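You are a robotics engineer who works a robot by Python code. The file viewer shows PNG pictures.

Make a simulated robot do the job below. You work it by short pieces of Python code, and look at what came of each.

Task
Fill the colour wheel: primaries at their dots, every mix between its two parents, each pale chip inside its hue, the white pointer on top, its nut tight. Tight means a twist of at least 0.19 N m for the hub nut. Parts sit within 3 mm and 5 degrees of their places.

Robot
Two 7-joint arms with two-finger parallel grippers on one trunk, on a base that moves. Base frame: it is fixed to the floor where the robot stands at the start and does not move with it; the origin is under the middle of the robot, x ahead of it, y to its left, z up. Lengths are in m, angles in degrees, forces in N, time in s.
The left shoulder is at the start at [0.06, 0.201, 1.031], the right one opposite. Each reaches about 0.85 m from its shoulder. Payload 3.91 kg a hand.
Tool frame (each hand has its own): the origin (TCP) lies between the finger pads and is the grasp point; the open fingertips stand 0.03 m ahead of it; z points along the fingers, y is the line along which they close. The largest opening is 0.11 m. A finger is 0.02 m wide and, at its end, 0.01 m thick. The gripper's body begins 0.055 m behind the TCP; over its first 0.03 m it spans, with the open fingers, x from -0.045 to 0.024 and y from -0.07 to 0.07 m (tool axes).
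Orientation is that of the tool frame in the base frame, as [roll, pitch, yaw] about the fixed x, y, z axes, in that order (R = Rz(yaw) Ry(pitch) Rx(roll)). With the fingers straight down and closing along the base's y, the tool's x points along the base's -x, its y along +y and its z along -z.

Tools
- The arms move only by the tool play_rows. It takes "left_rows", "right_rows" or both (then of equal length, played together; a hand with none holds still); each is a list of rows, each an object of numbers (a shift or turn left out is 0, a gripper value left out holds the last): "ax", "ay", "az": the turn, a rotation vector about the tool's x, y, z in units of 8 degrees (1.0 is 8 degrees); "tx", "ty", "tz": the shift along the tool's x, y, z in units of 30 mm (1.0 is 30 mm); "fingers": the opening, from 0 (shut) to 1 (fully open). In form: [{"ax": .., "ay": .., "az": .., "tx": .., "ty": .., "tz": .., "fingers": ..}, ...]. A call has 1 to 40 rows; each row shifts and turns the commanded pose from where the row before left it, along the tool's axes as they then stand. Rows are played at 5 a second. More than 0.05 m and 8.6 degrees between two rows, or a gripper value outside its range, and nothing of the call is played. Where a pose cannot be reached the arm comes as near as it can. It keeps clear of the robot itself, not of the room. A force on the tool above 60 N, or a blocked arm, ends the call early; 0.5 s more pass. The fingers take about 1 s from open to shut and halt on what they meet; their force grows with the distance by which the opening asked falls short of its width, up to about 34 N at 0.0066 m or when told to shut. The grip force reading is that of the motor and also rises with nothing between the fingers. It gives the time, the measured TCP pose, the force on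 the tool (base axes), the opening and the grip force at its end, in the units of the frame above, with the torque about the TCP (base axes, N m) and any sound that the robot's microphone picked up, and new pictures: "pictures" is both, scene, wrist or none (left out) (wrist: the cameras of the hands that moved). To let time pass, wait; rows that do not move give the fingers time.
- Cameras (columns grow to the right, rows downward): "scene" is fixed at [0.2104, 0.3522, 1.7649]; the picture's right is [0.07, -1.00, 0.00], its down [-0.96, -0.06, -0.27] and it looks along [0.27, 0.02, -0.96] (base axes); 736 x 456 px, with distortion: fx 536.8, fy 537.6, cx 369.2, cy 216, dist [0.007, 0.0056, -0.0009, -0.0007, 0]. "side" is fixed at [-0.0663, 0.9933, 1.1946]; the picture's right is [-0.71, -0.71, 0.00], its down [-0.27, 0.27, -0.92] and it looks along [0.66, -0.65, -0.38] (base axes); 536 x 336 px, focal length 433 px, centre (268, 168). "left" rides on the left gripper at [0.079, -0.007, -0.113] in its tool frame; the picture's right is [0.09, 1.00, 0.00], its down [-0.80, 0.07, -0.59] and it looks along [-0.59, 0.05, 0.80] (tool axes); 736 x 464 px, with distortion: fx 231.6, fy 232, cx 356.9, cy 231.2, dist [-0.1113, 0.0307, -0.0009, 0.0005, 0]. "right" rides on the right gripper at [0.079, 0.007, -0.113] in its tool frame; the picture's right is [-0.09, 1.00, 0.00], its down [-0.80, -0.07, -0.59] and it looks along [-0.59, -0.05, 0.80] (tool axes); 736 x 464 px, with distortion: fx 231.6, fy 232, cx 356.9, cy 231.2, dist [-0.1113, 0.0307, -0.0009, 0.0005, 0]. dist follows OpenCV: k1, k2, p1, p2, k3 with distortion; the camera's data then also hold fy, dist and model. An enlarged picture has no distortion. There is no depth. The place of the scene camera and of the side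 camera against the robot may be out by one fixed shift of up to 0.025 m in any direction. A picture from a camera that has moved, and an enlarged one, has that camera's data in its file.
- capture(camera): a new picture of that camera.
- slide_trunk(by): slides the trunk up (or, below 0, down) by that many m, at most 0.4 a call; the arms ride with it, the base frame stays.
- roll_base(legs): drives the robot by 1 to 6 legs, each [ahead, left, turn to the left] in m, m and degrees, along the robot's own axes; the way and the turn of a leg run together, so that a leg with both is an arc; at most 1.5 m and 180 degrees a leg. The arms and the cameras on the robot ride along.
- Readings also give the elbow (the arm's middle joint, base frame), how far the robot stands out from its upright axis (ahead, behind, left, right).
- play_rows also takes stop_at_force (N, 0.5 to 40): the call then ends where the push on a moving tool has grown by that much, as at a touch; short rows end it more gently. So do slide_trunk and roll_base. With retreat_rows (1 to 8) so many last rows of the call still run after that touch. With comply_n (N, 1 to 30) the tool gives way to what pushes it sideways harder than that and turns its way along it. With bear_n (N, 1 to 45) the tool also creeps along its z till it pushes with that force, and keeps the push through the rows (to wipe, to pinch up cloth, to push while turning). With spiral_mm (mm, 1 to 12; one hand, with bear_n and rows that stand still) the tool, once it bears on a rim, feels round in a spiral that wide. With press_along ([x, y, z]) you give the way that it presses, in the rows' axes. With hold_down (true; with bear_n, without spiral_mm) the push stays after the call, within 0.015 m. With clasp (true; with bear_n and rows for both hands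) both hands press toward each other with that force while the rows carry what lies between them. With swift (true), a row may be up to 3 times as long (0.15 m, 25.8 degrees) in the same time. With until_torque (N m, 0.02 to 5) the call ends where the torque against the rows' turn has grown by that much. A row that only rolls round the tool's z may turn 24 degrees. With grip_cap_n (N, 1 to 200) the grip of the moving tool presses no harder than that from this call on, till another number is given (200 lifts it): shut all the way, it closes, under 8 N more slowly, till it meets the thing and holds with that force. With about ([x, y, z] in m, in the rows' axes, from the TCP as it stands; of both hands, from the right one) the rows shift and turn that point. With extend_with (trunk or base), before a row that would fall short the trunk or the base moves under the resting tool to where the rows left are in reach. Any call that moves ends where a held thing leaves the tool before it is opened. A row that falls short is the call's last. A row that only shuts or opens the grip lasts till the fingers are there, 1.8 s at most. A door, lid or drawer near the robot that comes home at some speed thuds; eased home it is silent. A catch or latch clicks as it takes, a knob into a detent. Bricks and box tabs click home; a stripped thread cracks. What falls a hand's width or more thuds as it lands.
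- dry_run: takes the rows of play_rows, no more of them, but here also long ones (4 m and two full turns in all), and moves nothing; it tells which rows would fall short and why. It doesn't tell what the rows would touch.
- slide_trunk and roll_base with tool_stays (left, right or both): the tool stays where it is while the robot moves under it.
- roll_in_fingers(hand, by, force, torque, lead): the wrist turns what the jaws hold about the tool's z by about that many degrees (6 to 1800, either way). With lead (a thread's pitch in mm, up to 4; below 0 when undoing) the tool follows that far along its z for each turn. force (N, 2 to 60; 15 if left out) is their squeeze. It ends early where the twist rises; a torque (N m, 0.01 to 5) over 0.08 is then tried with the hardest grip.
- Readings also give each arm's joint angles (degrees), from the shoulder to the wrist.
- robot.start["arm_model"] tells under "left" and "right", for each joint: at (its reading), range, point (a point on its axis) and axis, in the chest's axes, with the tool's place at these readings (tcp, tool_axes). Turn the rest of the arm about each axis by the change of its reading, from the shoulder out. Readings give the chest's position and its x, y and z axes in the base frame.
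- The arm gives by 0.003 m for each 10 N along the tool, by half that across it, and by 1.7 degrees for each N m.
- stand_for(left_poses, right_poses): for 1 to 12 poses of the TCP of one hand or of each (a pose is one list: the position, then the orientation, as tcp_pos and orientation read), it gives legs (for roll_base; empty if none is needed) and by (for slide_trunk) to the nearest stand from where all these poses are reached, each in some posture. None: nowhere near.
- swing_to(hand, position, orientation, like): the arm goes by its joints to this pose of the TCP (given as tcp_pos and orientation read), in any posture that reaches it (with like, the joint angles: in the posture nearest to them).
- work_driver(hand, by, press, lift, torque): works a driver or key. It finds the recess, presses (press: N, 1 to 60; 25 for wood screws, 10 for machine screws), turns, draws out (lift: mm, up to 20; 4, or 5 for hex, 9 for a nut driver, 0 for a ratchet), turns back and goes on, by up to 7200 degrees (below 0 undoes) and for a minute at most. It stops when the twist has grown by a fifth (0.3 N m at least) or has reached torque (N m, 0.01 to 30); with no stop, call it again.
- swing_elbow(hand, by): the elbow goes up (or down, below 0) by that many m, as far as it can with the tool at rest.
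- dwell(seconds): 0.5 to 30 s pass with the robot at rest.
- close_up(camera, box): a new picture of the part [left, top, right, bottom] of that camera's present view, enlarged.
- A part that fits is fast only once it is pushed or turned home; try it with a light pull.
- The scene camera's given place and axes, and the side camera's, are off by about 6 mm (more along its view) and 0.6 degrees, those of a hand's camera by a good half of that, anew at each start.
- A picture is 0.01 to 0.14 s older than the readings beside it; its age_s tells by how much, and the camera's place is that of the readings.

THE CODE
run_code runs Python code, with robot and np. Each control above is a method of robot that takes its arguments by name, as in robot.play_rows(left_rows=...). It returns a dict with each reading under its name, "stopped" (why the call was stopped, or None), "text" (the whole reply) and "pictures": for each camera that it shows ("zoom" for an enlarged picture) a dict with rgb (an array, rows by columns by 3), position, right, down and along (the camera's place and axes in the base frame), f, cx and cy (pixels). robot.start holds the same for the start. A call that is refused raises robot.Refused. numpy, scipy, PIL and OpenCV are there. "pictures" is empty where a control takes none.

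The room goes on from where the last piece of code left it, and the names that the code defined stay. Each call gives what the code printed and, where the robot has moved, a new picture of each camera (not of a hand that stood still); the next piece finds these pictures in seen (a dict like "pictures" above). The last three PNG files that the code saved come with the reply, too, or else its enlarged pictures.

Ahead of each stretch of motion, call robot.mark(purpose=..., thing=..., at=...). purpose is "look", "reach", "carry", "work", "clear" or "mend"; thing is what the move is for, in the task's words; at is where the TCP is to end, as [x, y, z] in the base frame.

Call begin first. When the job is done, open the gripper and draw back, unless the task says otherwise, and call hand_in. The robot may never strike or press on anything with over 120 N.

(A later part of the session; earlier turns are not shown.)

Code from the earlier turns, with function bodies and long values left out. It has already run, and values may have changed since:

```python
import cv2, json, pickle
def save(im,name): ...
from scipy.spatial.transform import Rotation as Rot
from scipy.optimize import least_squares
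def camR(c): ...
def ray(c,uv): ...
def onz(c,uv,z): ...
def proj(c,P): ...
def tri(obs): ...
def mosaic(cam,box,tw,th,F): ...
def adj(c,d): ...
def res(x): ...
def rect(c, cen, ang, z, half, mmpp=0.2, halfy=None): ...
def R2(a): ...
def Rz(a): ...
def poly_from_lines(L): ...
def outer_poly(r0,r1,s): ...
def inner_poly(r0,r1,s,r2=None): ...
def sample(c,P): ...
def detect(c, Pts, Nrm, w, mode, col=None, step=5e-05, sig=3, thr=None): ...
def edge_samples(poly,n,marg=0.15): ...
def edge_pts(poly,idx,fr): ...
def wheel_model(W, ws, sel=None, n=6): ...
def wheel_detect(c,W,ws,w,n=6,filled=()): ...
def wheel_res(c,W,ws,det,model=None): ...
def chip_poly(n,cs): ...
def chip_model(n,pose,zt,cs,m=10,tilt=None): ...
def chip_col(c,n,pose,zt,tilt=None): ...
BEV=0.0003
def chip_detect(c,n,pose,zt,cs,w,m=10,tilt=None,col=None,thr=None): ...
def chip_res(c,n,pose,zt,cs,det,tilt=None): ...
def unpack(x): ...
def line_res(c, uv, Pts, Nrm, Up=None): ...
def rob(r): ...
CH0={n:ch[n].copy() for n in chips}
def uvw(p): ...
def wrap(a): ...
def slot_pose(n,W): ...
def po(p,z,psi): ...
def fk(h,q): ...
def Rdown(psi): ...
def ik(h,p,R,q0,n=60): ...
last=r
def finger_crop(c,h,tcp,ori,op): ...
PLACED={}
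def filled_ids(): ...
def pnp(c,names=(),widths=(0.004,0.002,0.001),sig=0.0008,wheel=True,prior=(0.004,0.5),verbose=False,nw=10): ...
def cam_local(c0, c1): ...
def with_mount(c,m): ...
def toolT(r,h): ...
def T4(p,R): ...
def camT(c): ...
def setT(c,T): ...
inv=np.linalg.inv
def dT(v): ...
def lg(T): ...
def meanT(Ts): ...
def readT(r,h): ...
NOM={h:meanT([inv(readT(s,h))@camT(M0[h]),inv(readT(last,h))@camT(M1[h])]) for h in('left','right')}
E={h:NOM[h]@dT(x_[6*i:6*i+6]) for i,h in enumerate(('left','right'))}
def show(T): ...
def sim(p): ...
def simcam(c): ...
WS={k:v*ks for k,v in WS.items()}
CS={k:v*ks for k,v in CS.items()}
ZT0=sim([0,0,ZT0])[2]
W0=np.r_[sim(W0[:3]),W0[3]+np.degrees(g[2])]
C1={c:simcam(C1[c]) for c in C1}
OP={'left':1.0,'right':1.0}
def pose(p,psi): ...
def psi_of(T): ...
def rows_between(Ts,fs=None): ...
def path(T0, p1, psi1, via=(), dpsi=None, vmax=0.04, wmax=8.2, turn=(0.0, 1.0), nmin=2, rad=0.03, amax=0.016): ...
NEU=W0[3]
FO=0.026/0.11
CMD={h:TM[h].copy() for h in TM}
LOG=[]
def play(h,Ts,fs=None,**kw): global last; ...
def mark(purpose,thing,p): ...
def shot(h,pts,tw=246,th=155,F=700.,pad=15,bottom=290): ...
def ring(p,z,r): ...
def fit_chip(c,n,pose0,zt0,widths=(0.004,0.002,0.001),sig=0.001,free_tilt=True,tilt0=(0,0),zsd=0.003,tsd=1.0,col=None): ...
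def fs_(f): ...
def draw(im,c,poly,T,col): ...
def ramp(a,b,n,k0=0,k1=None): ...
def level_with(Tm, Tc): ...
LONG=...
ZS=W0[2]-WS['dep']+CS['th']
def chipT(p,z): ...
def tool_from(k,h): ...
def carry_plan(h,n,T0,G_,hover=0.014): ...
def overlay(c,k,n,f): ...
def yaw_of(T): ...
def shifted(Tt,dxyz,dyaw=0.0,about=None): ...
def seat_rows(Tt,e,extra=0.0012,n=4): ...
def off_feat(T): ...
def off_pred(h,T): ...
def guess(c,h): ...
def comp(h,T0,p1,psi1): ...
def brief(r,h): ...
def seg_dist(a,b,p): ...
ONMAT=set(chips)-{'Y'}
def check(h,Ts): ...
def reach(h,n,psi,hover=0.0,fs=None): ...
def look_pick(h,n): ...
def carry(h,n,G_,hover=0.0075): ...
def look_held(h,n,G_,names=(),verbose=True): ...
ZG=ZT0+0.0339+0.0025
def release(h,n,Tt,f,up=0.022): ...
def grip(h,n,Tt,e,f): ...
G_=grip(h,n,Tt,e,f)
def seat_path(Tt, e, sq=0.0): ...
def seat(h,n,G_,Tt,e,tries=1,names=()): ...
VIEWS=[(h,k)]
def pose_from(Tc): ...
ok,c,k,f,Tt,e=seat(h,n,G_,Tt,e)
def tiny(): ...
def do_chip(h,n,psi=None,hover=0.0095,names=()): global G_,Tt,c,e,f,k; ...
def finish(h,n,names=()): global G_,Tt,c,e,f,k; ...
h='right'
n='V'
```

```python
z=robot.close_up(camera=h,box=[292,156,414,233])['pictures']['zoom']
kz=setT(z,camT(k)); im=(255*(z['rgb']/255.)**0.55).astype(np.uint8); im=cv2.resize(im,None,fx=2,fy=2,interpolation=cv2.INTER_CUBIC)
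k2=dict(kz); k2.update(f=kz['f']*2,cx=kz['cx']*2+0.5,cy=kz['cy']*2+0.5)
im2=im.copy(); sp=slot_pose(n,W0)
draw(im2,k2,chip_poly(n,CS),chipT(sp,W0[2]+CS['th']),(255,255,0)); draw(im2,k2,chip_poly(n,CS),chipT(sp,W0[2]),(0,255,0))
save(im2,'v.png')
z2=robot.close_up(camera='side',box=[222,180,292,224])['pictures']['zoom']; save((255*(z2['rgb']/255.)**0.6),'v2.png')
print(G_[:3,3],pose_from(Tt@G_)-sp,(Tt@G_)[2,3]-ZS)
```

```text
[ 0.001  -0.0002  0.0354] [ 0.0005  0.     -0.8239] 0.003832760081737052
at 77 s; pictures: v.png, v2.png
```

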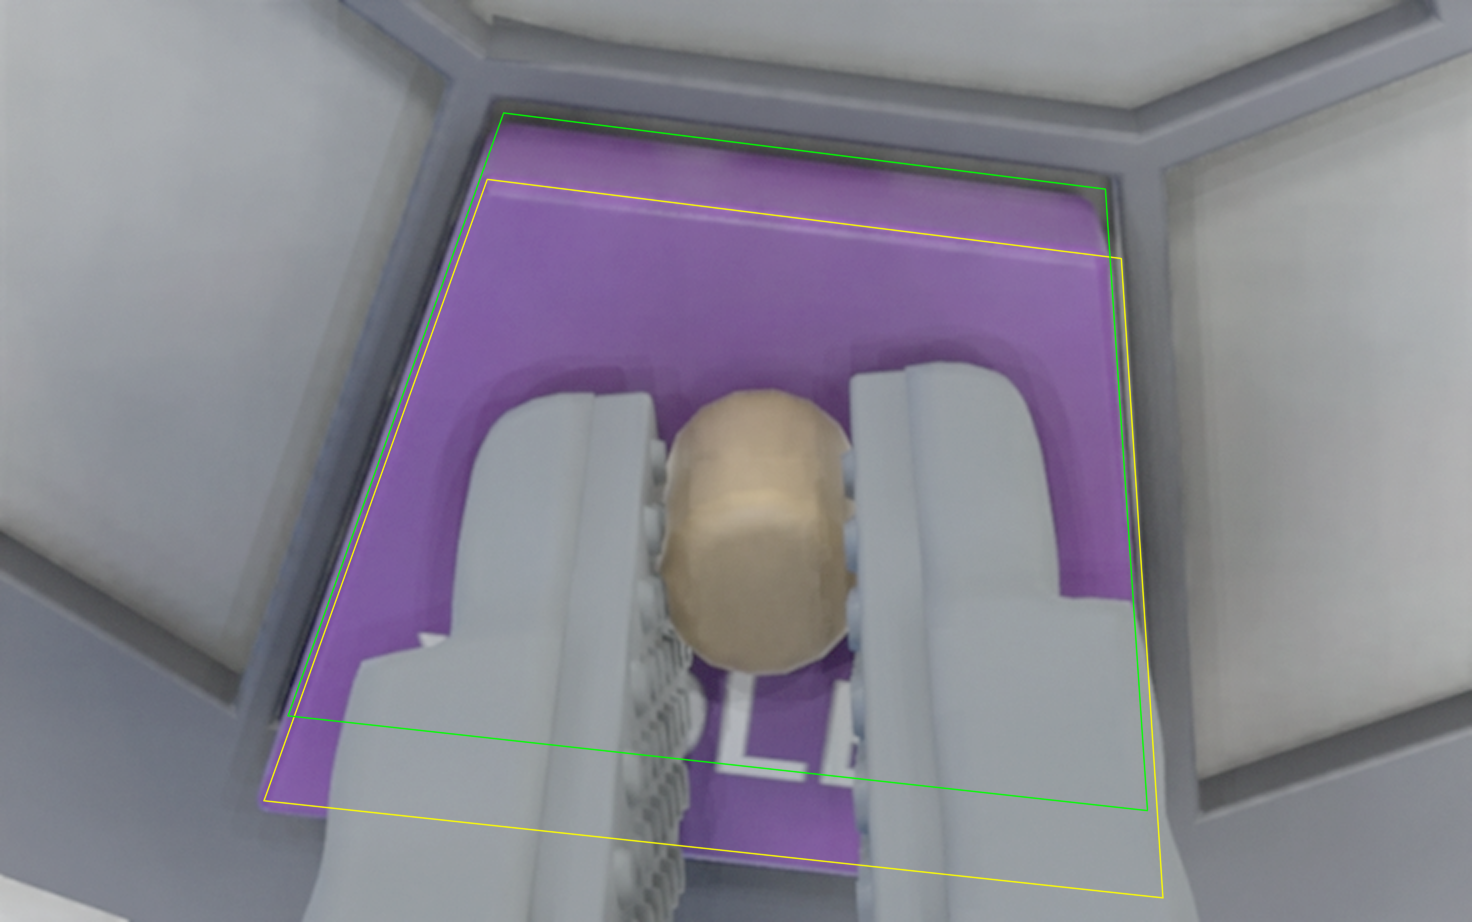

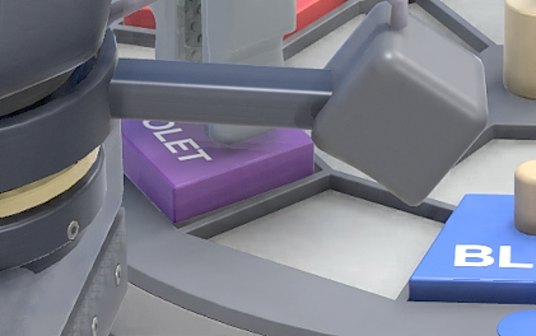

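```python
Ts=[Tt]+[shifted(Tt,np.array(v)/1000) for v in[(-0.6,-0.7,0.4),(-0.7,-0.8,-1.4),(-0.7,-0.9,-3.3),(-0.7,-0.9,-5.3)]]
r=play(h,Ts,stop_at_force=7,pictures='none')
c,k,f,Tt,e=look_held(h,n,G_)
z=robot.close_up(camera=h,box=[292,156,414,233])['pictures']['zoom']; save(255*(z['rgb']/255.)**0.55,'v.png')
```

```text
t=78.2 stop=None F=[0.9, -0.8, 5.3] w=0.0107 g=34.4 q=[-18, 65, 24, 81, -48, 59, -7]
  err xyz mm, yaw [-0.29  0.14  1.23 -0.12] tilt [-0.04 -0.17] n 48 0.88 pnp sd [0.19 0.23 0.07] slip [-0.3 -0.  -0.6]
at 78 s; pictures: scene, right, side, v.png
```

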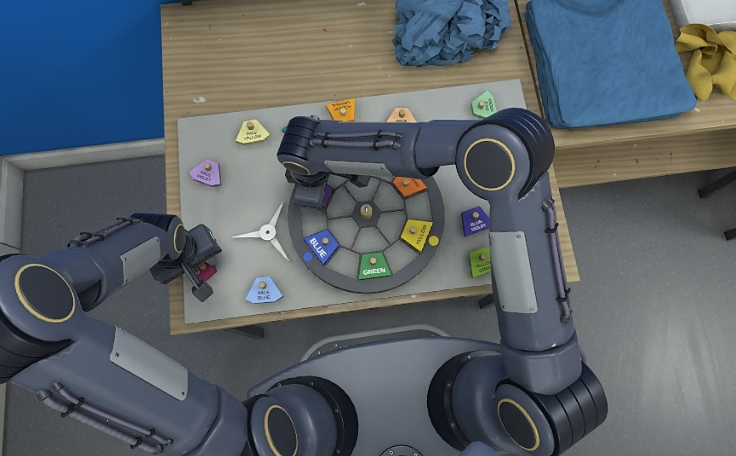

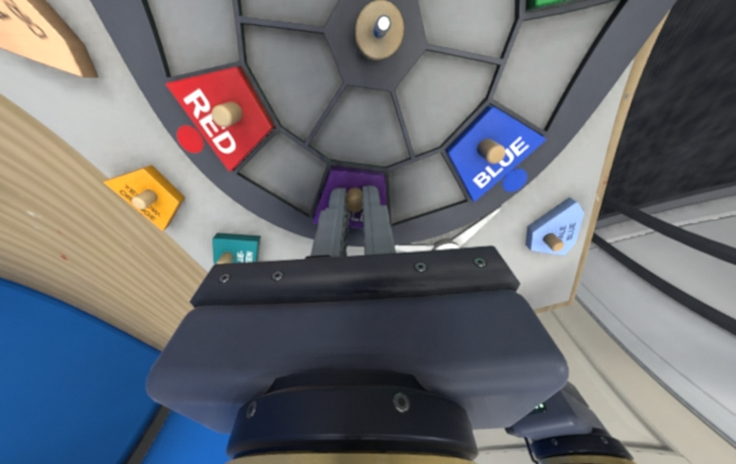

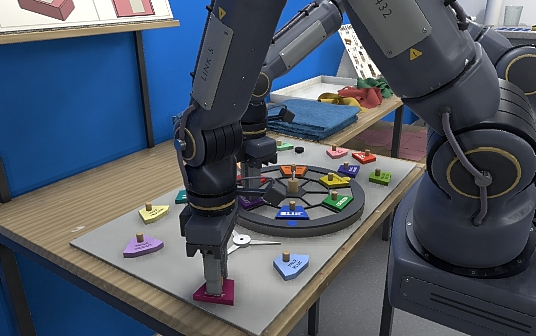

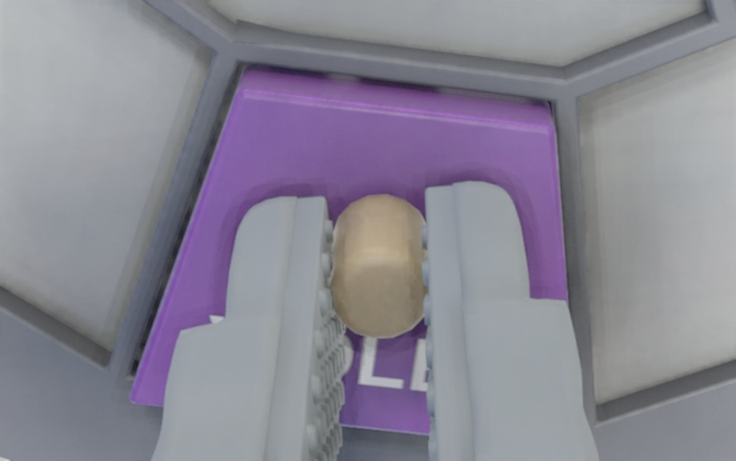

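```python
f['pose']=pose_from(Tt@G_)
release(h,n,T4(Tt[:3,3],Rdown(psi_of(Tt))),f)
reach('right','RO',58)
def fixed_view(cam):
    box,tw,th,F={'scene':([280,135,455,300],123,76,3200.),'side':([215,155,370,240],89,56,2600.)}[cam]
    m=mosaic(cam,box,tw,th,F); return setT(m,camT(C1[cam]))
def seated_detect(c,n,p,z,w):
    Pp,Nn,up=chip_model(n,p,z,CS,20); v=np.array(c['position'])-Pp; hid=(v*Nn).sum(1)/v[:,2]<-0.03
    Pp=Pp-BEV*up; col=chip_col(c,n,p,z)
    if col is None or np.ptp(col)<20: return None
    uv,ok,tt=detect(c,Pp,Nn,w,'chip',col); ok&=hid
    return dict(uv=uv[ok],sel=np.where(ok)[0],vis=np.zeros(ok.sum(),bool),m=20) if ok.sum()>4 else None
def fit_seated(cs_,n,p0,zsd=0.001):
    x0=np.r_[p0[0],p0[1],np.radians(p0[2]),ZS]; x=x0.copy()
    for w in(0.0018,0.001):
        dets=[(c,seated_detect(c,n,[x[0],x[1],np.degrees(x[2])],x[3],w)) for c in cs_]; dets=[d for d in dets if d[1] is not None]
        if not dets: return None
        g=lambda x:np.concatenate([chip_res(c,n,[x[0],x[1],np.degrees(x[2])],x[3],CS,d)*np.linalg.norm(c['position']-np.r_[x0[:2],ZS]) for c,d in dets])
        so=least_squares(lambda x:np.r_[0.5*rob(g(x)/0.00015),(x-x0)/[0.001,0.001,0.02,zsd]],x,x_scale=0.001); x=so.x
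    return np.array([x[0],x[1],np.degrees(x[2]),x[3]]),len(g(x)),np.median(np.abs(g(x)))*1000,np.sqrt(np.diag(np.linalg.inv(so.jac.T@so.jac)))*1000
FV={cam:fixed_view(cam) for cam in('scene','side')}
for cam in FV:
    kk,_=pnp(FV[cam],[],widths=(0.001,),sig=0.0003,prior=(0.0005,0.02),verbose=True)
PSI={'Y':95,'B':-8,'R':-85,'G':-22,'O':79,'V':85}
for m in PLACED:
    p,nn,med,sd=fit_seated(list(FV.values()),m,PLACED[m]); sp=slot_pose(m,W0)
    d=(p[:2]-PLACED[m][:2])*1000
    print(m,'vs slot',((p[:2]-sp[:2])*1000).round(2),round(wrap(p[2]-sp[2]),2),'z',round((p[3]-ZS)*1000,2),'| vs in-hand',d.round(2),'tool',(Rdown(PSI[m])[:2,:2].T@d).round(2),round(wrap(p[2]-PLACED[m][2]),2),nn,round(med,2),sd.round(2))
save(FV['scene']['rgb'],'v.png')
```

```text
t=80.0 stop=None F=[-0.2, 0.5, 0.5] w=0.0257 g=0.1 q=[-18, 62, 25, 82, -46, 61, -8]
  t=83.2 stop=None F=[0.1, 0.4, 1.3] w=0.0257 g=0.0 q=[33, 31, 14, 117, -50, 35, -37]
pnp n 555 med mrad 0.03 inl 1.0 d [ 0.0197 -0.0188  0.0189] [ 0.0012  0.0004 -0.0036] sd [0.2888 0.2917 0.3345]
pnp n 337 med mrad 0.06 inl 1.0 d [ 0.0058  0.0586 -0.0235] [-0.0014 -0.0038 -0.0014] sd [0.3195 0.3388 0.3136]
Y vs slot [0.44 0.47] 0.06 z 0.08 | vs in-hand [0.28 0.14] tool [-0.12 -0.29] 0.01 77 0.03 [0.09 0.08 4.09 0.08]
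B vs slot [0.36 0.14] -0.04 z -0.09 | vs in-hand [0.48 0.39] tool [-0.42  0.45] 0.15 98 0.02 [0.07 0.07 3.33 0.09]
R vs slot [-0.59 -0.27] 0.04 z 0.11 | vs in-hand [-0.22  0.05] tool [ 0.07 -0.22] 0.0 58 0.02 [0.15 0.3  4.07 0.15]
G vs slot [-0.42 -0.42] 0.09 z -0.05 | vs in-hand [ 0.23 -0.57] tool [-0.43 -0.44] 0.0 99 0.09 [0.07 0.09 4.33 0.09]
O vs slot [0.18 0.24] -0.01 z 0.1 | vs in-hand [0.02 0.12] tool [-0.12  0.01] 0.09 75 0.02 [0.09 0.06 3.27 0.11]
V vs slot [0.17 0.46] 0.05 z -0.05 | vs in-hand [0.51 0.65] tool [-0.7  -0.45] 0.93 61 0.02 [0.1  0.05 3.37 0.15]
at 83 s; pictures: scene, right, side, v.png
```

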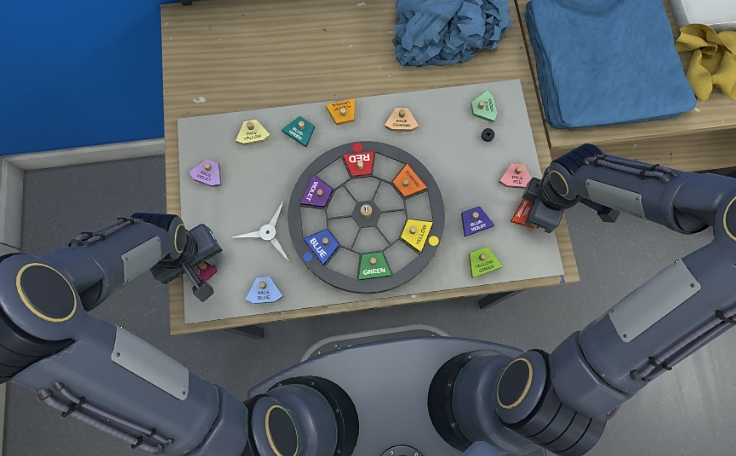

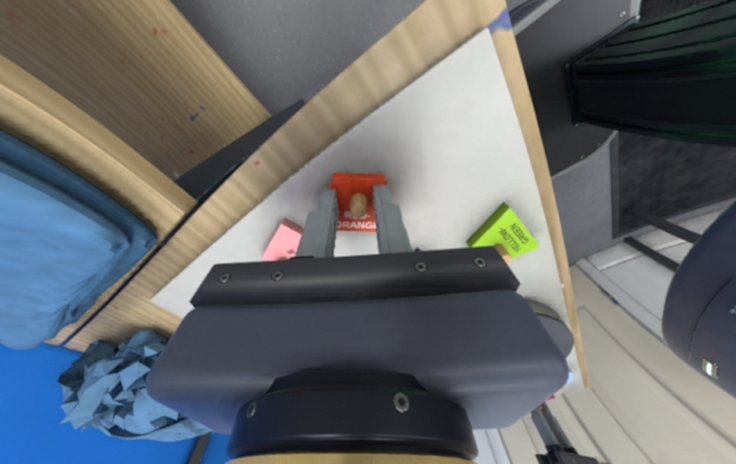

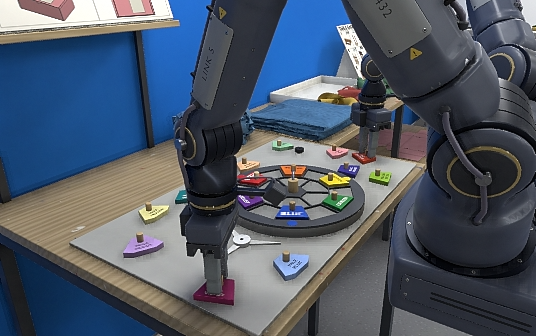

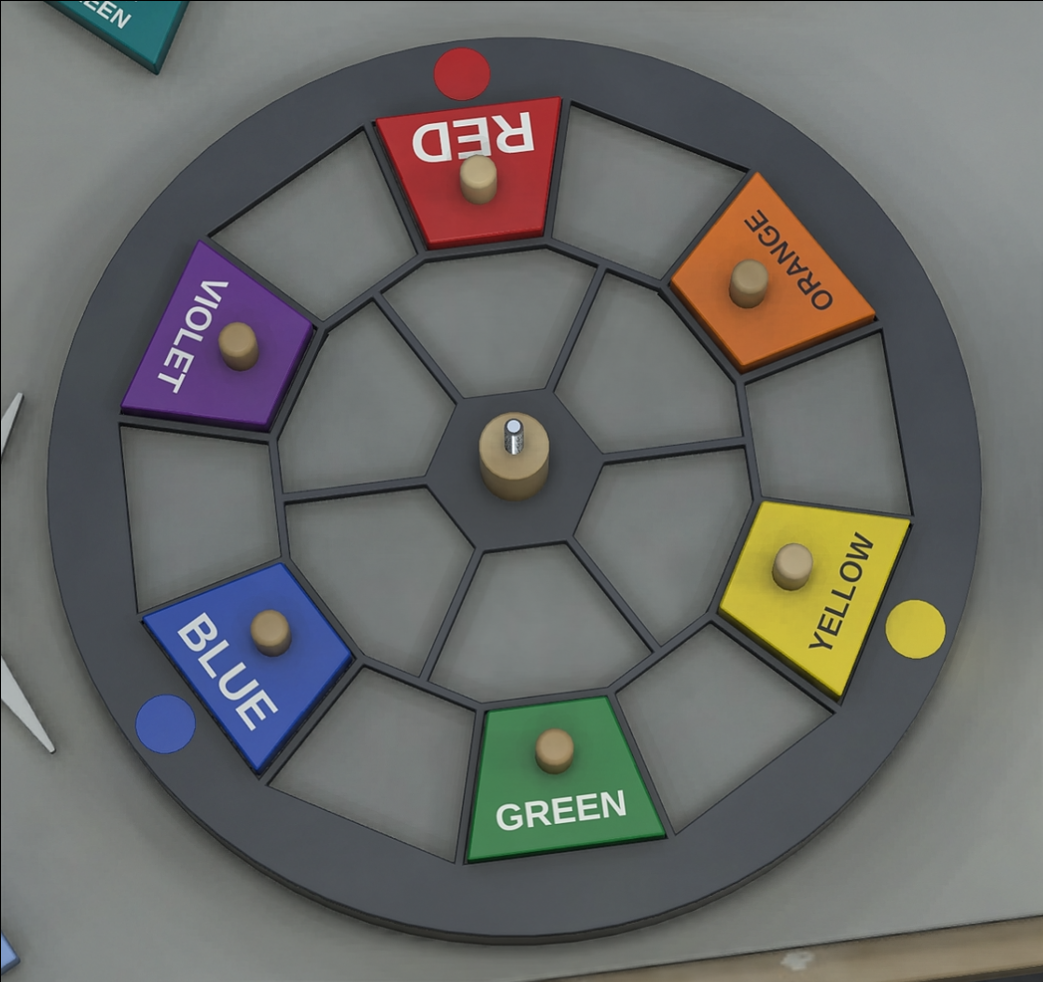

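```python
PL2={}
def survey(verbose=True,only_new=True):
    global FV
    FV={cam:fixed_view(cam) for cam in('scene','side')}
    for m in PLACED:
        if only_new and m in PL2: continue
        o=fit_seated(list(FV.values()),m,PLACED[m])
        if o is None: print('  survey',m,'unseen'); continue
        p,nn,med,sd=o; sp=slot_pose(m,W0)
        good=max(sd[0],sd[1])<0.35 and med<0.15
        if good: PL2[m]=p
        if verbose: print('  survey',m,((p[:2]-sp[:2])*1000).round(2),'yaw',round(wrap(p[2]-sp[2]),2),'z',round((p[3]-ZS)*1000,2),'vs in-hand',((p[:2]-PLACED[m][:2])*1000).round(2),nn,round(med,2),sd.round(2),good)
for m in PLACED: PL2[m]=fit_seated(list(FV.values()),m,PLACED[m])[0]
def pnp(c,names=(),widths=(0.004,0.002,0.001),sig=0.0008,wheel=True,prior=(0.004,0.5),verbose=False,nw=10):
    d=np.zeros(6); mod=wheel_model(W0,WS,n=nw)
    for w in widths:
        k=adj(c,d)
        wdet=wheel_detect(k,W0,WS,min(w,0.003),n=nw,filled=filled_ids()) if wheel else None
        cds={n:chip_detect(k,n,CH0[n],ZT0,CS,w) for n in names}
        sds={n:seated_detect(k,n,PL2[n],ZS,min(w,0.0025)) for n in PL2} if wheel else {}
        def f(d):
            k=adj(c,d); r=[]
            if wdet is not None and len(wdet['sel']): r.append(wheel_res(k,W0,WS,wdet,mod))
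            for n in names:
                if cds[n] is not None: r.append(chip_res(k,n,CH0[n],ZT0,CS,cds[n]))
            for n in sds:
                if sds[n] is not None: r.append(chip_res(k,n,PL2[n],ZS,CS,sds[n]))
            return np.concatenate(r)
        s_=sig*max(1,w/0.001)
        so=least_squares(lambda d:np.r_[0.5*rob(f(d)/s_),d[:3]/prior[0],d[3:]/np.radians(prior[1])],d,x_scale=0.001,max_nfev=30); d=so.x
    r=f(d); cov=np.linalg.inv(so.jac.T@so.jac)
    global PN; PN=(len(r),round(float(np.mean(np.abs(r)<0.002)),2))
    if verbose: print('pnp n',len(r),'med mrad',round(np.median(np.abs(r))*1000,2),'inl',PN[1],'d',d[:3]*1000,np.degrees(d[3:]),'sd',np.sqrt(np.diag(cov))[:3]*1000)
    return adj(c,d),cov
def look_held(h,n,G_,names=(),verbose=True):
    c=shot(h,ring(W0,W0[2],0.15))
    k,cov=pnp(guess(c,h),names,verbose=False,prior=(0.003,0.25))
    LOG.append((h,camT(c),camT(k),cov,CMD[h].copy()))
    Tt=tool_from(k,h); Tc=Tt@G_
    f=fit_chip(k,n,[Tc[0,3],Tc[1,3],yaw_of(Tc)],Tc[2,3],widths=(0.002,0.001),zsd=0.0003,tsd=0.3)
    pf=f['T'][:3,3]; pg=Tc[:3,3]
    p=pg if pg[2]-ZS<0.003 else 0.5*(pf+pg)       # sunk in: its near edge is hidden, trust the grip
    v=p-k['position']; p=p+v/-v[2]*0.0004
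    sp=slot_pose(n,W0); e=np.r_[(p[:2]-sp[:2])*1000,(p[2]-ZS)*1000,wrap(f['pose'][2]-sp[2])]
    f['best']=np.r_[p[:2],f['pose'][2]]; f['ray']=v/-v[2]
    if verbose: print('  err',e.round(2),'tilt',np.degrees(f['tilt']).round(1),'n',f['n'],round(f['inl'],2),'pnp',PN,(np.sqrt(np.diag(cov))[:3]*1000).round(2),'slip',((inv(Tt)@f['T'])[:3,3]*1000-G_[:3,3]*1000).round(1))
    return c,k,f,Tt,e
def seat(h,n,G_,Tt,e,tries=1,names=()):
    for i in range(tries):
        sq=max(0,last[h+'_contact_force'][2]-1.5)*0.0003
        if i==0: Ts=seat_path(Tt,e,sq)
        else:
            # it rests on a rib, so its height is known: redo the sideways error along the line of sight
            ee=e[:2]+f['ray'][:2]*(e[2]-4.4); L=np.linalg.norm(ee); ex=-ee*(L+0.25)/max(L,1e-6); print('  on rib',ee.round(2))
            Ts=[shifted(Tt,[0,0,-sq])]+[shifted(Tt,np.r_[ex*a,z]/1000,-e[3]) for a,z in((0.85,0.4),(0.95,-1.4),(1,-3.3),(1,-5.3))]
        r=play(h,Ts,stop_at_force=7,pictures='none')
        c,k,f,Tt,e=look_held(h,n,G_,names)
        if e[2]<1.3 and np.hypot(e[0],e[1])<1.4 and np.degrees(np.linalg.norm(f['tilt']))<1.5: return True,c,k,f,Tt,e
        if e[2]>6 or e[2]<3: break
    return False,c,k,f,Tt,e
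def do_chip(h,n,psi=None,hover=0.0095,names=()):
    global c,k,f,Tt,e,G_
    print('==',n); tiny()
    if psi is not None: reach(h,n,psi)
    if any(m not in PL2 for m in PLACED): survey()
    c,k,f,Tt,e=look_pick(h,n)
    G_=grip(h,n,Tt,e,f); ONMAT.discard(n)
    carry(h,n,G_,hover=hover)
    c,k,f,Tt,e=look_held(h,n,G_,names); VIEWS.append((h,k))
    if np.hypot(e[0],e[1])>5 or abs(e[3])>4 or f['inl']<0.7 or PN[1]<0.7: save(overlay(c,k,n,f),'v.png'); raise RuntimeError('check hover')
    finish(h,n,names)
def finish(h,n,names=()):
    global c,k,f,Tt,e,G_
    Rfree=Tt[:3,:3].copy()
    if np.hypot(e[0],e[1])>1.2 and e[2]>6:
        ex=np.array([-e[0],-e[1],0])/1000*0.95; dz=np.array([0,0,0.0056-e[2]/1000])
        play(h,[Tt,shifted(Tt,0.6*ex+0.4*dz,-0.6*e[3]),shifted(Tt,ex+dz,-e[3])],pictures='none')
        c,k,f,Tt,e=look_held(h,n,G_,names); Rfree=Tt[:3,:3].copy()
    ok,c,k,f,Tt,e=seat(h,n,G_,Tt,e,tries=2,names=names)
    if not ok: save(overlay(c,k,n,f),'v.png'); raise RuntimeError('not seated')
    f['pose']=f['best']
    Tr=T4(Tt[:3,3],Rz(psi_of(Tt)-psi_of(T4([0,0,0],Rfree)))@Rfree)
    release(h,n,Tr,f)
h='right'
n='RO'; do_chip(h,n,hover=0.0105)
n='BV'; do_chip(h,n,35,hover=0.0105)
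```

```text
== RO
  knob off in tool mm [-3.1  1.6 -2. ] chip moved [ 0.4 -0.2  0. ] n 44 1.0
  t=84.7 stop=None F=[-0.2, -0.6, -0.3] w=0.0109 g=33.4 q=[32, 31, 14, 117, -50, 35, -36]
  in hand [ 0.28 -0.25 34.32] turn at grip 0.05 tilt [-0.75  0.23] 72 1.0
  t=87.9 stop=None F=[-0.3, 0.6, 0.6] w=0.0109 g=33.9 q=[-14, 52, 5, 89, -31, 50, 64]
  err [ 0.52  1.4  14.18 -0.15] tilt [0.  0.1] n 72 1.0 pnp (368, 1.0) [0.21 0.2  0.06] slip [ 0.3  0.  -0.1]
  t=88.6 stop=None F=[-1.1, 0.3, -0.1] w=0.0109 g=34.0 q=[-14, 53, 5, 89, -31, 49, 64]
  err [ 0.12 -0.48  5.49 -0.04] tilt [0.  0.1] n 72 1.0 pnp (361, 1.0) [0.19 0.18 0.06] slip [ 0.3 -0.  -0.1]
  t=89.7 stop=None F=[-0.1, -0.6, 4.3] w=0.0109 g=34.1 q=[-14, 54, 5, 89, -32, 48, 64]
  err [0.12 0.42 0.49 0.05] tilt [-0.2  0.1] n 72 0.89 pnp (363, 0.99) [0.18 0.17 0.05] slip [-0.5 -0.1 -0.2]
  t=90.8 stop=None F=[0.7, 0.2, -0.2] w=0.0257 g=0.0 q=[-14, 51, 6, 89, -32, 51, 64]
== BV
  t=93.0 stop=None F=[-0.7, 0.1, -0.4] w=0.0257 g=0.0 q=[12, 37, 11, 119, -52, 35, 9]
  survey RO [0.3  0.56] yaw -0.19 z 0.05 vs in-hand [0.18 0.14] 98 0.05 [0.07 0.07 3.16 0.09] True
  knob off in tool mm [ 0.7 -0.3 -1.6] chip moved [-0.  -0.1 -0.1] n 71 1.0
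  t=94.2 stop=None F=[-0.2, 0.5, 0.5] w=0.0104 g=34.4 q=[12, 37, 11, 119, -52, 35, 9]
  in hand [ 1.51 -0.29 35.23] turn at grip -0.05 tilt [ 0.06 -0.32] 77 1.0
  t=98.3 stop=None F=[-0.6, 0.1, -0.4] w=0.0104 g=33.9 q=[-36, 58, 1, 90, -23, 47, 122]
  err [ 1.54  0.11 10.68 -0.15] tilt [ 0.1 -0.1] n 73 1.0 pnp (207, 0.99) [0.41 0.27 0.25] slip [ 0.2 -0.1 -0.3]
  t=99.3 stop=None F=[-0.5, 0.5, -0.1] w=0.0104 g=34.3 q=[-36, 58, 1, 90, -23, 46, 123]
  err [-0.11  0.09  6.29 -0.11] tilt [ 0.1 -0.1] n 77 1.0 pnp (192, 0.98) [0.41 0.28 0.26] slip [ 0.1 -0.  -0.3]
  t=100.4 stop=None F=[1.0, -0.5, 2.8] w=0.0104 g=33.8 q=[-36, 59, 0, 90, -23, 45, 123]
  err [-0.36 -0.47 -0.05 -0.23] tilt [ 0.1 -0. ] n 47 1.0 pnp (186, 0.99) [0.39 0.26 0.25] slip [-0.  -0.1 -0.1]
  t=102.6 stop=None F=[-0.6, 0.4, -0.8] w=0.0257 g=0.0 q=[-37, 56, 1, 90, -22, 48, 122]
at 103 s; pictures: scene, right, side, v.png
```

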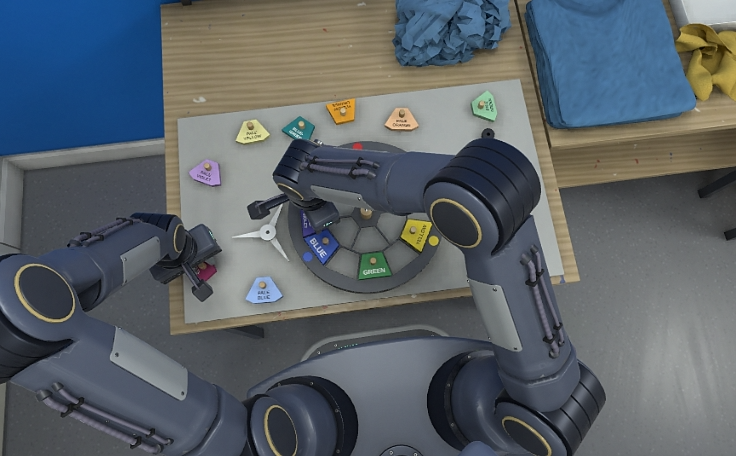

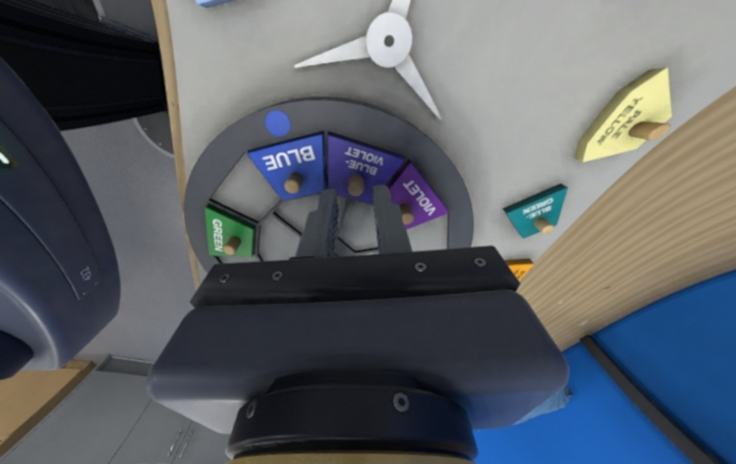

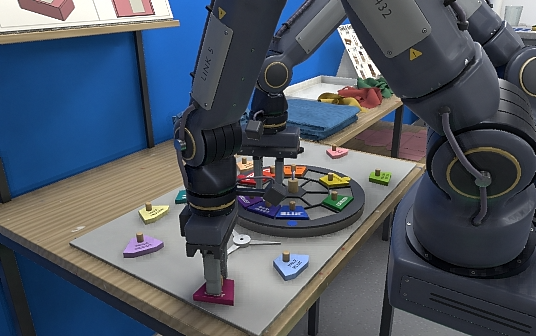

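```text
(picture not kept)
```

```python
h='right'
n='YG'; do_chip(h,n,-15,hover=0.0105)
reach('right','pG',40)
h='left'
n='RV'; do_chip(h,n,hover=0.0105)
```

```text
== YG
  t=105.4 stop=None F=[0.2, -0.3, -0.8] w=0.0257 g=0.1 q=[-2, 30, -6, 135, -52, 22, 62]
  survey BV [-0.55 -0.28] yaw 0.03 z 0.2 vs in-hand [-0.2   0.19] 77 0.02 [0.1  0.06 3.16 0.11] True
  knob off in tool mm [2.6 1.1 4.9] chip moved [ 0.  -0.  -0.1] n 77 1.0
  t=106.2 stop=None F=[-0.4, 0.3, 0.2] w=0.0102 g=33.6 q=[-2, 31, -6, 135, -55, 22, 65]
  in hand [ 0.01 -0.29 35.16] turn at grip 0.08 tilt [-0.05 -0.11] 77 1.0
  t=108.2 stop=None F=[0.7, 0.0, -1.0] w=0.0102 g=34.8 q=[-20, 40, 9, 122, -44, 35, 65]
  err [-1.15 -0.15  8.03 -0.1 ] tilt [ 0. -0.] n 75 1.0 pnp (240, 1.0) [0.36 0.2  0.29] slip [ 0.2  0.1 -0. ]
  t=109.6 stop=None F=[0.3, -0.3, 0.2] w=0.0102 g=34.0 q=[-20, 42, 8, 122, -44, 34, 65]
  err [ 0.15  0.4   0.05 -0.06] tilt [0. 0.] n 76 1.0 pnp (275, 1.0) [0.34 0.18 0.21] slip [-0.2  0.1  0.2]
  t=111.1 stop=None F=[-0.1, -0.3, -0.1] w=0.0256 g=0.1 q=[-18, 38, 12, 122, -42, 38, 63]
  t=114.6 stop=None F=[-0.3, 1.0, 0.0] w=0.0256 g=0.1 q=[16, 61, 19, 60, -42, 64, -26]
== RV
  survey YG [-0.32 -0.33] yaw -0.07 z -0.01 vs in-hand [-0.47 -0.74] 86 0.02 [0.06 0.08 3.08 0.1 ] True
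  knob off in tool mm [ 0.4  0.2 -2.1] chip moved [-0.1  0.1  0.4] n 65 1.0
  t=115.3 stop=None F=[0.1, -0.3, -0.7] w=0.0106 g=34.0 q=[14, 30, -7, 121, -35, 27, 35]
  in hand [ 0.54 -0.14 34.34] turn at grip 0.05 tilt [0.02 0.26] 60 1.0
  t=118.3 stop=None F=[-0.3, 0.2, -0.9] w=0.0106 g=33.9 q=[-7, 55, 18, 87, -43, 54, -8]
  err [ 1.3   1.08  9.06 -0.19] tilt [ 0.1 -0. ] n 52 1.0 pnp (471, 0.99) [0.18 0.1  0.11] slip [ 0.1 -0.  -0.1]
  t=119.2 stop=None F=[0.5, 0.3, 0.2] w=0.0106 g=33.9 q=[-8, 56, 18, 88, -43, 54, -7]
  err [-0.1  -0.66  5.48  0.27] tilt [0.1 0. ] n 60 1.0 pnp (463, 0.99) [0.17 0.1  0.11] slip [ 0.1  0.  -0. ]
  t=120.4 stop=None F=[0.0, -0.8, 1.3] w=0.0106 g=34.2 q=[-7, 56, 18, 88, -44, 53, -8]
  err [ 0.34 -0.19 -0.31 -0.23] tilt [ 0.1 -0. ] n 38 1.0 pnp (437, 0.99) [0.17 0.09 0.11] slip [ 0.4 -0.  -0.1]
  t=121.6 stop=None F=[-0.2, 0.5, 0.3] w=0.0265 g=0.2 q=[-8, 54, 19, 87, -42, 56, -9]
at 122 s; pictures: scene, right, left, side, v.png
```

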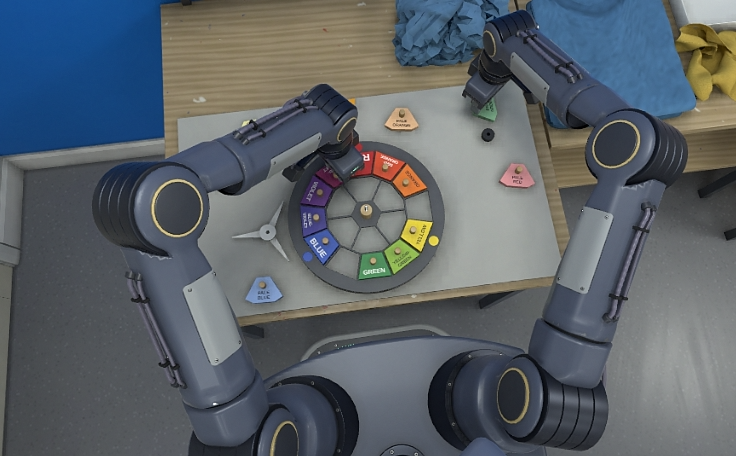

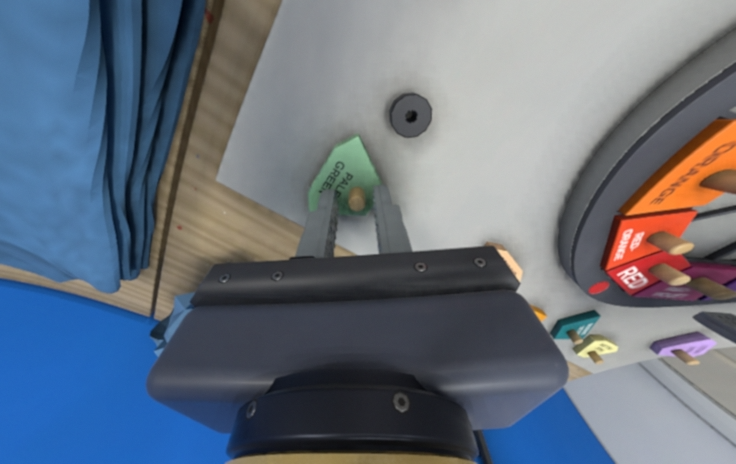

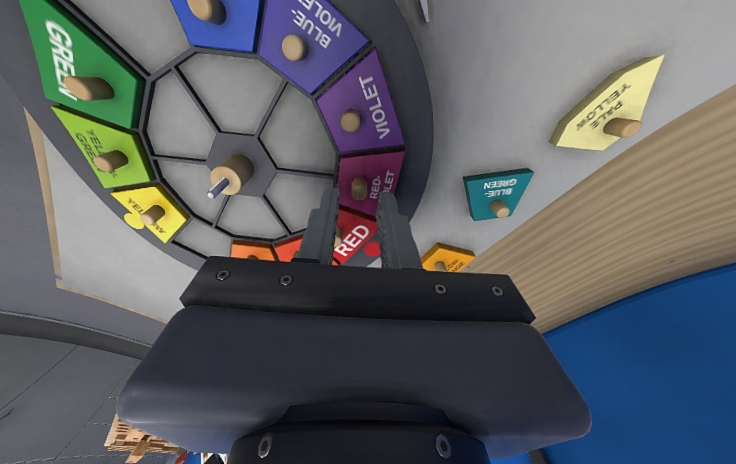

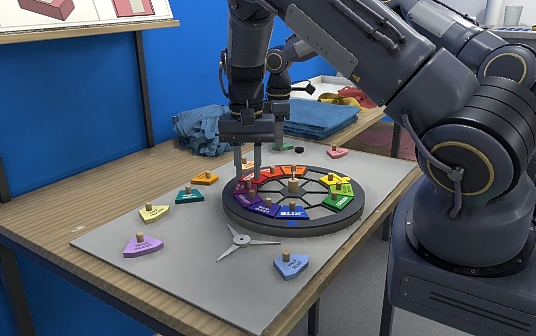

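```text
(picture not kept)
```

```python
RC={}
for hh in('left','right'):
    cc_=robot.capture(camera=hh)['pictures'][hh]
    RC[hh]=Rot.from_matrix([toolT(last,hh)[1],(camT(cc_)@inv(NOM[hh]))[:3,:3]]).mean().as_matrix(); print(hh,np.degrees(RC[hh][:2,2]))
def play(h,Ts,fs=None,**kw):
    global last
    rows=rows_between(Ts,fs)
    r=robot.play_rows(**{h+'_rows':rows},**kw); last=r; CMD[h]=Ts[-1].copy()
    RC[h]=RC[h]@Ts[0][:3,:3].T@Ts[-1][:3,:3]
    if np.linalg.norm(r[h+'_contact_force'])<1.6:
        d=Rot.from_matrix(toolT(r,h)[1]@RC[h].T).as_rotvec(); RC[h]=Rot.from_rotvec(d*[0.25,0.25,1]).as_matrix()@RC[h]
    if fs is not None: OP[h]=fs[-1]
    brief(r,h); return r
def start_pose(h):
    T=CMD[h]; R=RC[h]; return T4(T[:3,3],Rz(psi_of(T)-psi_of(T4([0,0,0],R)))@R)
_reach,_carry=reach,carry
def reach(h,*a,**k_):
    CMD[h]=start_pose(h); return _reach(h,*a,**k_)
def carry(h,*a,**k_):
    CMD[h]=start_pose(h); return _carry(h,*a,**k_)
h='left'
n='BG'; do_chip(h,n,-35,hover=0.0105)
n='YO'; do_chip(h,n,35,hover=0.0105)
```

```text
left [ 0.001  -0.0524]
right [0.1064 0.144 ]
== BG
  t=123.3 stop=None F=[0.1, -0.3, 1.1] w=0.0265 g=0.2 q=[-4, 68, 13, 57, -37, 64, -8]
  survey RV [0.03 0.2 ] yaw -0.13 z 0.03 vs in-hand [-0.31  0.39] 95 0.02 [0.09 0.06 2.64 0.13] True
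  knob off in tool mm [-0.4  1.5  0.2] chip moved [-0.1 -0.   0. ] n 71 1.0
  t=124.3 stop=None F=[0.2, -0.4, -0.2] w=0.0106 g=34.2 q=[-3, 68, 14, 57, -37, 64, -8]
  in hand [-0.07 -0.01 36.96] turn at grip 0.21 tilt [ 0.13 -0.13] 78 1.0
  t=127.0 stop=None F=[-0.9, 0.3, -0.7] w=0.0106 g=34.0 q=[-21, 40, 10, 121, -42, 37, 44]
  err [ 1.4   2.49 11.74  0.01] tilt [0. 0.] n 74 1.0 pnp (266, 0.99) [0.29 0.29 0.23] slip [ 0.  -0.1 -0. ]
  t=127.6 stop=None F=[0.3, -0.6, -0.8] w=0.0106 g=34.0 q=[-22, 42, 9, 121, -43, 36, 45]
  err [-0.   -0.2   4.93 -0.17] tilt [ 0. -0.] n 78 1.0 pnp (260, 0.96) [0.3  0.28 0.24] slip [ 0.  -0.1 -0. ]
  t=128.7 stop=None F=[0.4, -1.6, 6.0] w=0.0106 g=33.9 q=[-22, 42, 8, 121, -44, 34, 45]
  err [-0.44 -0.01 -0.11  0.44] tilt [-0.1 -0. ] n 61 0.92 pnp (249, 0.98) [0.28 0.28 0.23] slip [-1.  -0.   0.4]
  t=129.8 stop=None F=[-0.1, -0.1, -0.4] w=0.0257 g=0.0 q=[-21, 39, 10, 121, -41, 38, 43]
== YO
  t=132.5 stop=None F=[0.6, 0.2, 0.6] w=0.0257 g=0.0 q=[-16, 78, 2, 40, -22, 69, 60]
  survey BG [-0.48  0.06] yaw 0.01 z 0.1 vs in-hand [-0.04  0.08] 75 0.02 [0.07 0.09 4.3  0.08] True
  knob off in tool mm [0.8 0.6 0. ] chip moved [ 0.   0.1 -0. ] n 64 0.97
  t=133.4 stop=None F=[0.6, 0.2, -0.4] w=0.0103 g=33.8 q=[-16, 78, 2, 40, -22, 69, 60]
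  in hand [ 0.99 -0.12 36.31] turn at grip 0.0 tilt [-0.23  0.11] 63 0.98
  t=137.1 stop=None F=[-0.3, -0.3, 0.5] w=0.0103 g=34.3 q=[-27, 61, 18, 88, -40, 54, 6]
  err [-0.36 -0.3   9.67  0.17] tilt [-0.1  0. ] n 60 1.0 pnp (379, 1.0) [0.15 0.18 0.09] slip [ 0.1 -0.1 -0. ]
  t=138.2 stop=None F=[0.4, 1.0, 1.1] w=0.0103 g=34.0 q=[-27, 62, 18, 88, -41, 53, 6]
  err [ 0.44 -0.01  0.04  0.1 ] tilt [0.1 0.1] n 63 0.98 pnp (351, 0.99) [0.14 0.19 0.08] slip [-0.2 -0.2  0.1]
  t=139.8 stop=None F=[-0.4, 0.6, 0.2] w=0.0254 g=0.1 q=[-26, 60, 20, 88, -41, 55, 7]
at 140 s; pictures: scene, left, side, v.png
```

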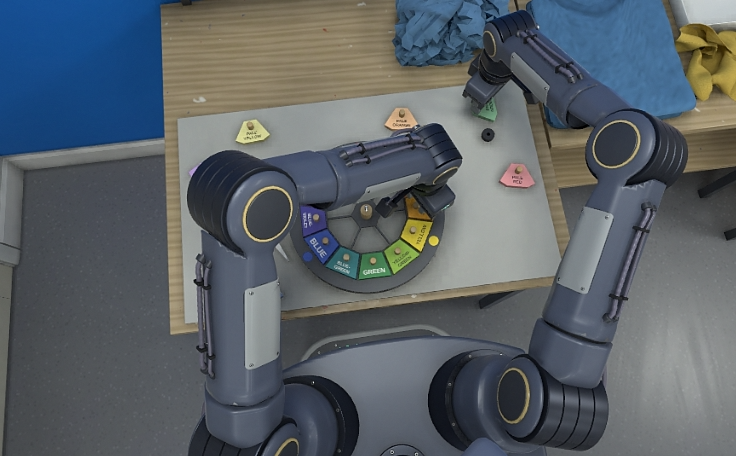

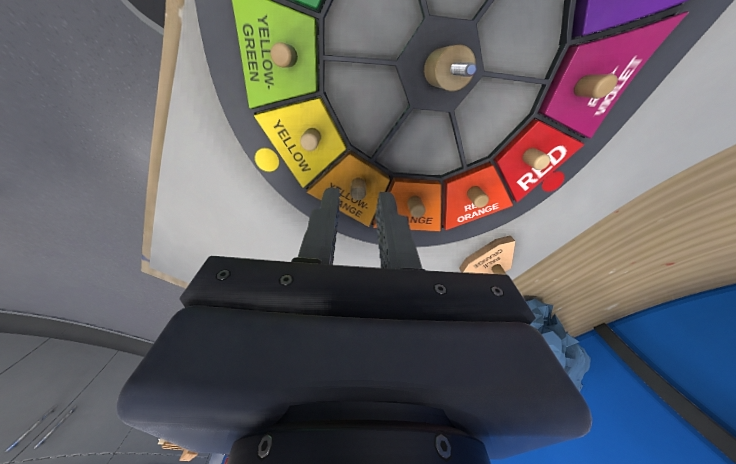

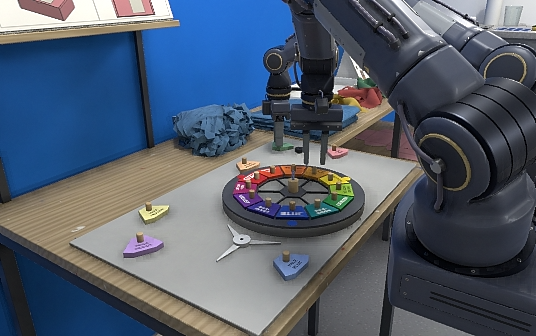

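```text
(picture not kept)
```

```python
def chip_detect(c,n,pose,zt,cs,w,m=10,tilt=None,col=None,thr=None):
    Pp,Nn,up=chip_model(n,pose,zt,cs,m,tilt)
    v=np.array(c['position'])-Pp; vis=(v*Nn).sum(1)>0
    Pp=Pp-(vis*(cs['th']-2*BEV)+BEV)[:,None]*up
    col=chip_col(c,n,pose,zt,tilt) if col is None else col
    if col is None or np.ptp(col)<(14 if n[0]=='p' else 25): return None
    uv,ok,tt=detect(c,Pp,Nn,w,'chip',col,thr=7 if n[0]=='p' else thr)
    if ok.sum()<6: return None
    return dict(uv=uv[ok],sel=np.where(ok)[0],vis=vis[ok],m=m,tt=tt[ok])
_release=release
def release(h,n,Tt,f): 
    PLACED[n]=f['pose'].copy(); ONMAT.discard(n)
    sq=max(0,last[h+'_contact_force'][2]-1)*0.0003
    T0=pose(Tt[:3,3],psi_of(Tt)); up=0.044
    Ts=[shifted(T0,[0,0,-sq]),T0]+[shifted(T0,[0,0,z]) for z in(0.011,0.029,up)]
    mark('clear',LONG[n]+' chip',Ts[-1][:3,3])
    r=play(h,Ts,[FO]*4,pictures='none'); CMD[h]=shifted(Tt,[0,0,up])
def go(h,p,psi,thing,at,fo=FO,zc=None):
    T0=CMD[h]=start_pose(h); psi=NEU+psi; p1=comp(h,T0,p,psi)
    a,b=T0[:2,3],p1[:2]
    if zc is None: zc=0.886 if seg_dist(a,b,W0[:2])<0.05 else 0.860
    via=[[*b,max(min(zc,0.865),p1[2]+0.02)]]
    if T0[2,3]<zc-0.02: via=[[*a,zc]]+via
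    elif seg_dist(a,b,W0[:2])<0.05: via=[[*(a+(b-a)/np.linalg.norm(b-a)*0.03),zc],[*(a+(b-a)/np.linalg.norm(b-a)*0.12),zc]]+via
    Ts=path(T0,p1,psi,via=via,dpsi=psi-psi_of(T0),turn=(0,0.85),rad=0.025)
    check(h,Ts); mark('reach',thing,at)
    r=play(h,Ts,ramp(OP[h],fo,len(Ts)-1,0,max(1,len(Ts)-5)),pictures='none')
    if r['stopped']: raise RuntimeError(r['stopped'])
    CMD[h]=pose(p,psi)
def reach(h,n,psi):
    p=[*CH0[n][:2],ZG]
    if CMD[h][2,3]<0.866:
        CMD[h]=start_pose(h); T0=CMD[h]; a=T0[:2,3]
        if seg_dist(a,CH0[n][:2],W0[:2])<0.06: return go(h,p,psi,LONG[n]+' chip',p,zc=0.890)
    return go(h,p,psi,LONG[n]+' chip',p)
def carry(h,n,G_,hover=0.0105):
    T0=CMD[h]=start_pose(h); sp=slot_pose(n,W0); Tc=T0@G_
    d=wrap(sp[2]-yaw_of(Tc)); psi1=psi_of(T0)+d
    pt=np.array([sp[0],sp[1],ZS+hover])-Rdown(psi1)@G_[:3,3]; p1=comp(h,T0,pt,psi1)
    a,b=T0[:2,3],p1[:2]; zc=ZS+G_[2,3]+0.072
    Ts=path(T0,p1,psi1,via=[[*a,zc-0.01],[*b,zc]],dpsi=d,turn=(0.1,0.8),rad=0.018,vmax=0.036)
    check(h,Ts); mark('carry',LONG[n]+' chip',pt-[0,0,hover])
    r=play(h,Ts,pictures='none'); CMD[h]=pose(pt,psi1)
    if r['stopped']: raise RuntimeError(r['stopped'])
    return Ts
h='left'; n='pY'
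reach(h,n,-35); survey()
c,k,f,Tt,e=look_pick(h,n)
G_=grip(h,n,Tt,e,f); ONMAT.discard(n)
carry(h,n,G_,hover=0.012)
c,k,f,Tt,e=look_held(h,n,G_); VIEWS.append((h,k))
save(overlay(c,k,n,f),'v.png')
```

```text
t=142.9 stop=None F=[-0.3, 0.7, -0.1] w=0.0254 g=0.0 q=[6, 66, 14, 55, -36, 65, -19]
  survey YO [ 0.43 -0.3 ] yaw 0.23 z 0.03 vs in-hand [-0.01 -0.3 ] 98 0.04 [0.09 0.06 3.05 0.09] True
  knob off in tool mm [ 2.3 -0.7 -0.6] chip moved [ 0. -0.  0.] n 76 1.0
  t=143.6 stop=None F=[-0.1, 0.2, 1.1] w=0.0106 g=33.8 q=[6, 66, 14, 55, -36, 65, -19]
  in hand [ 2.17 -0.25 36.18] turn at grip -0.54 tilt [-0.09 -0.22] 73 1.0
  t=147.2 stop=None F=[-0.7, -0.7, 0.2] w=0.0106 g=34.2 q=[-33, 52, 2, 100, -28, 43, 78]
  err [-0.81 -1.12 10.18 -0.06] tilt [-0. -0.] n 73 1.0 pnp (570, 0.99) [0.14 0.1  0.09] slip [ 0.2  0.2 -0.2]
at 147 s; pictures: scene, left, side, v.png
```

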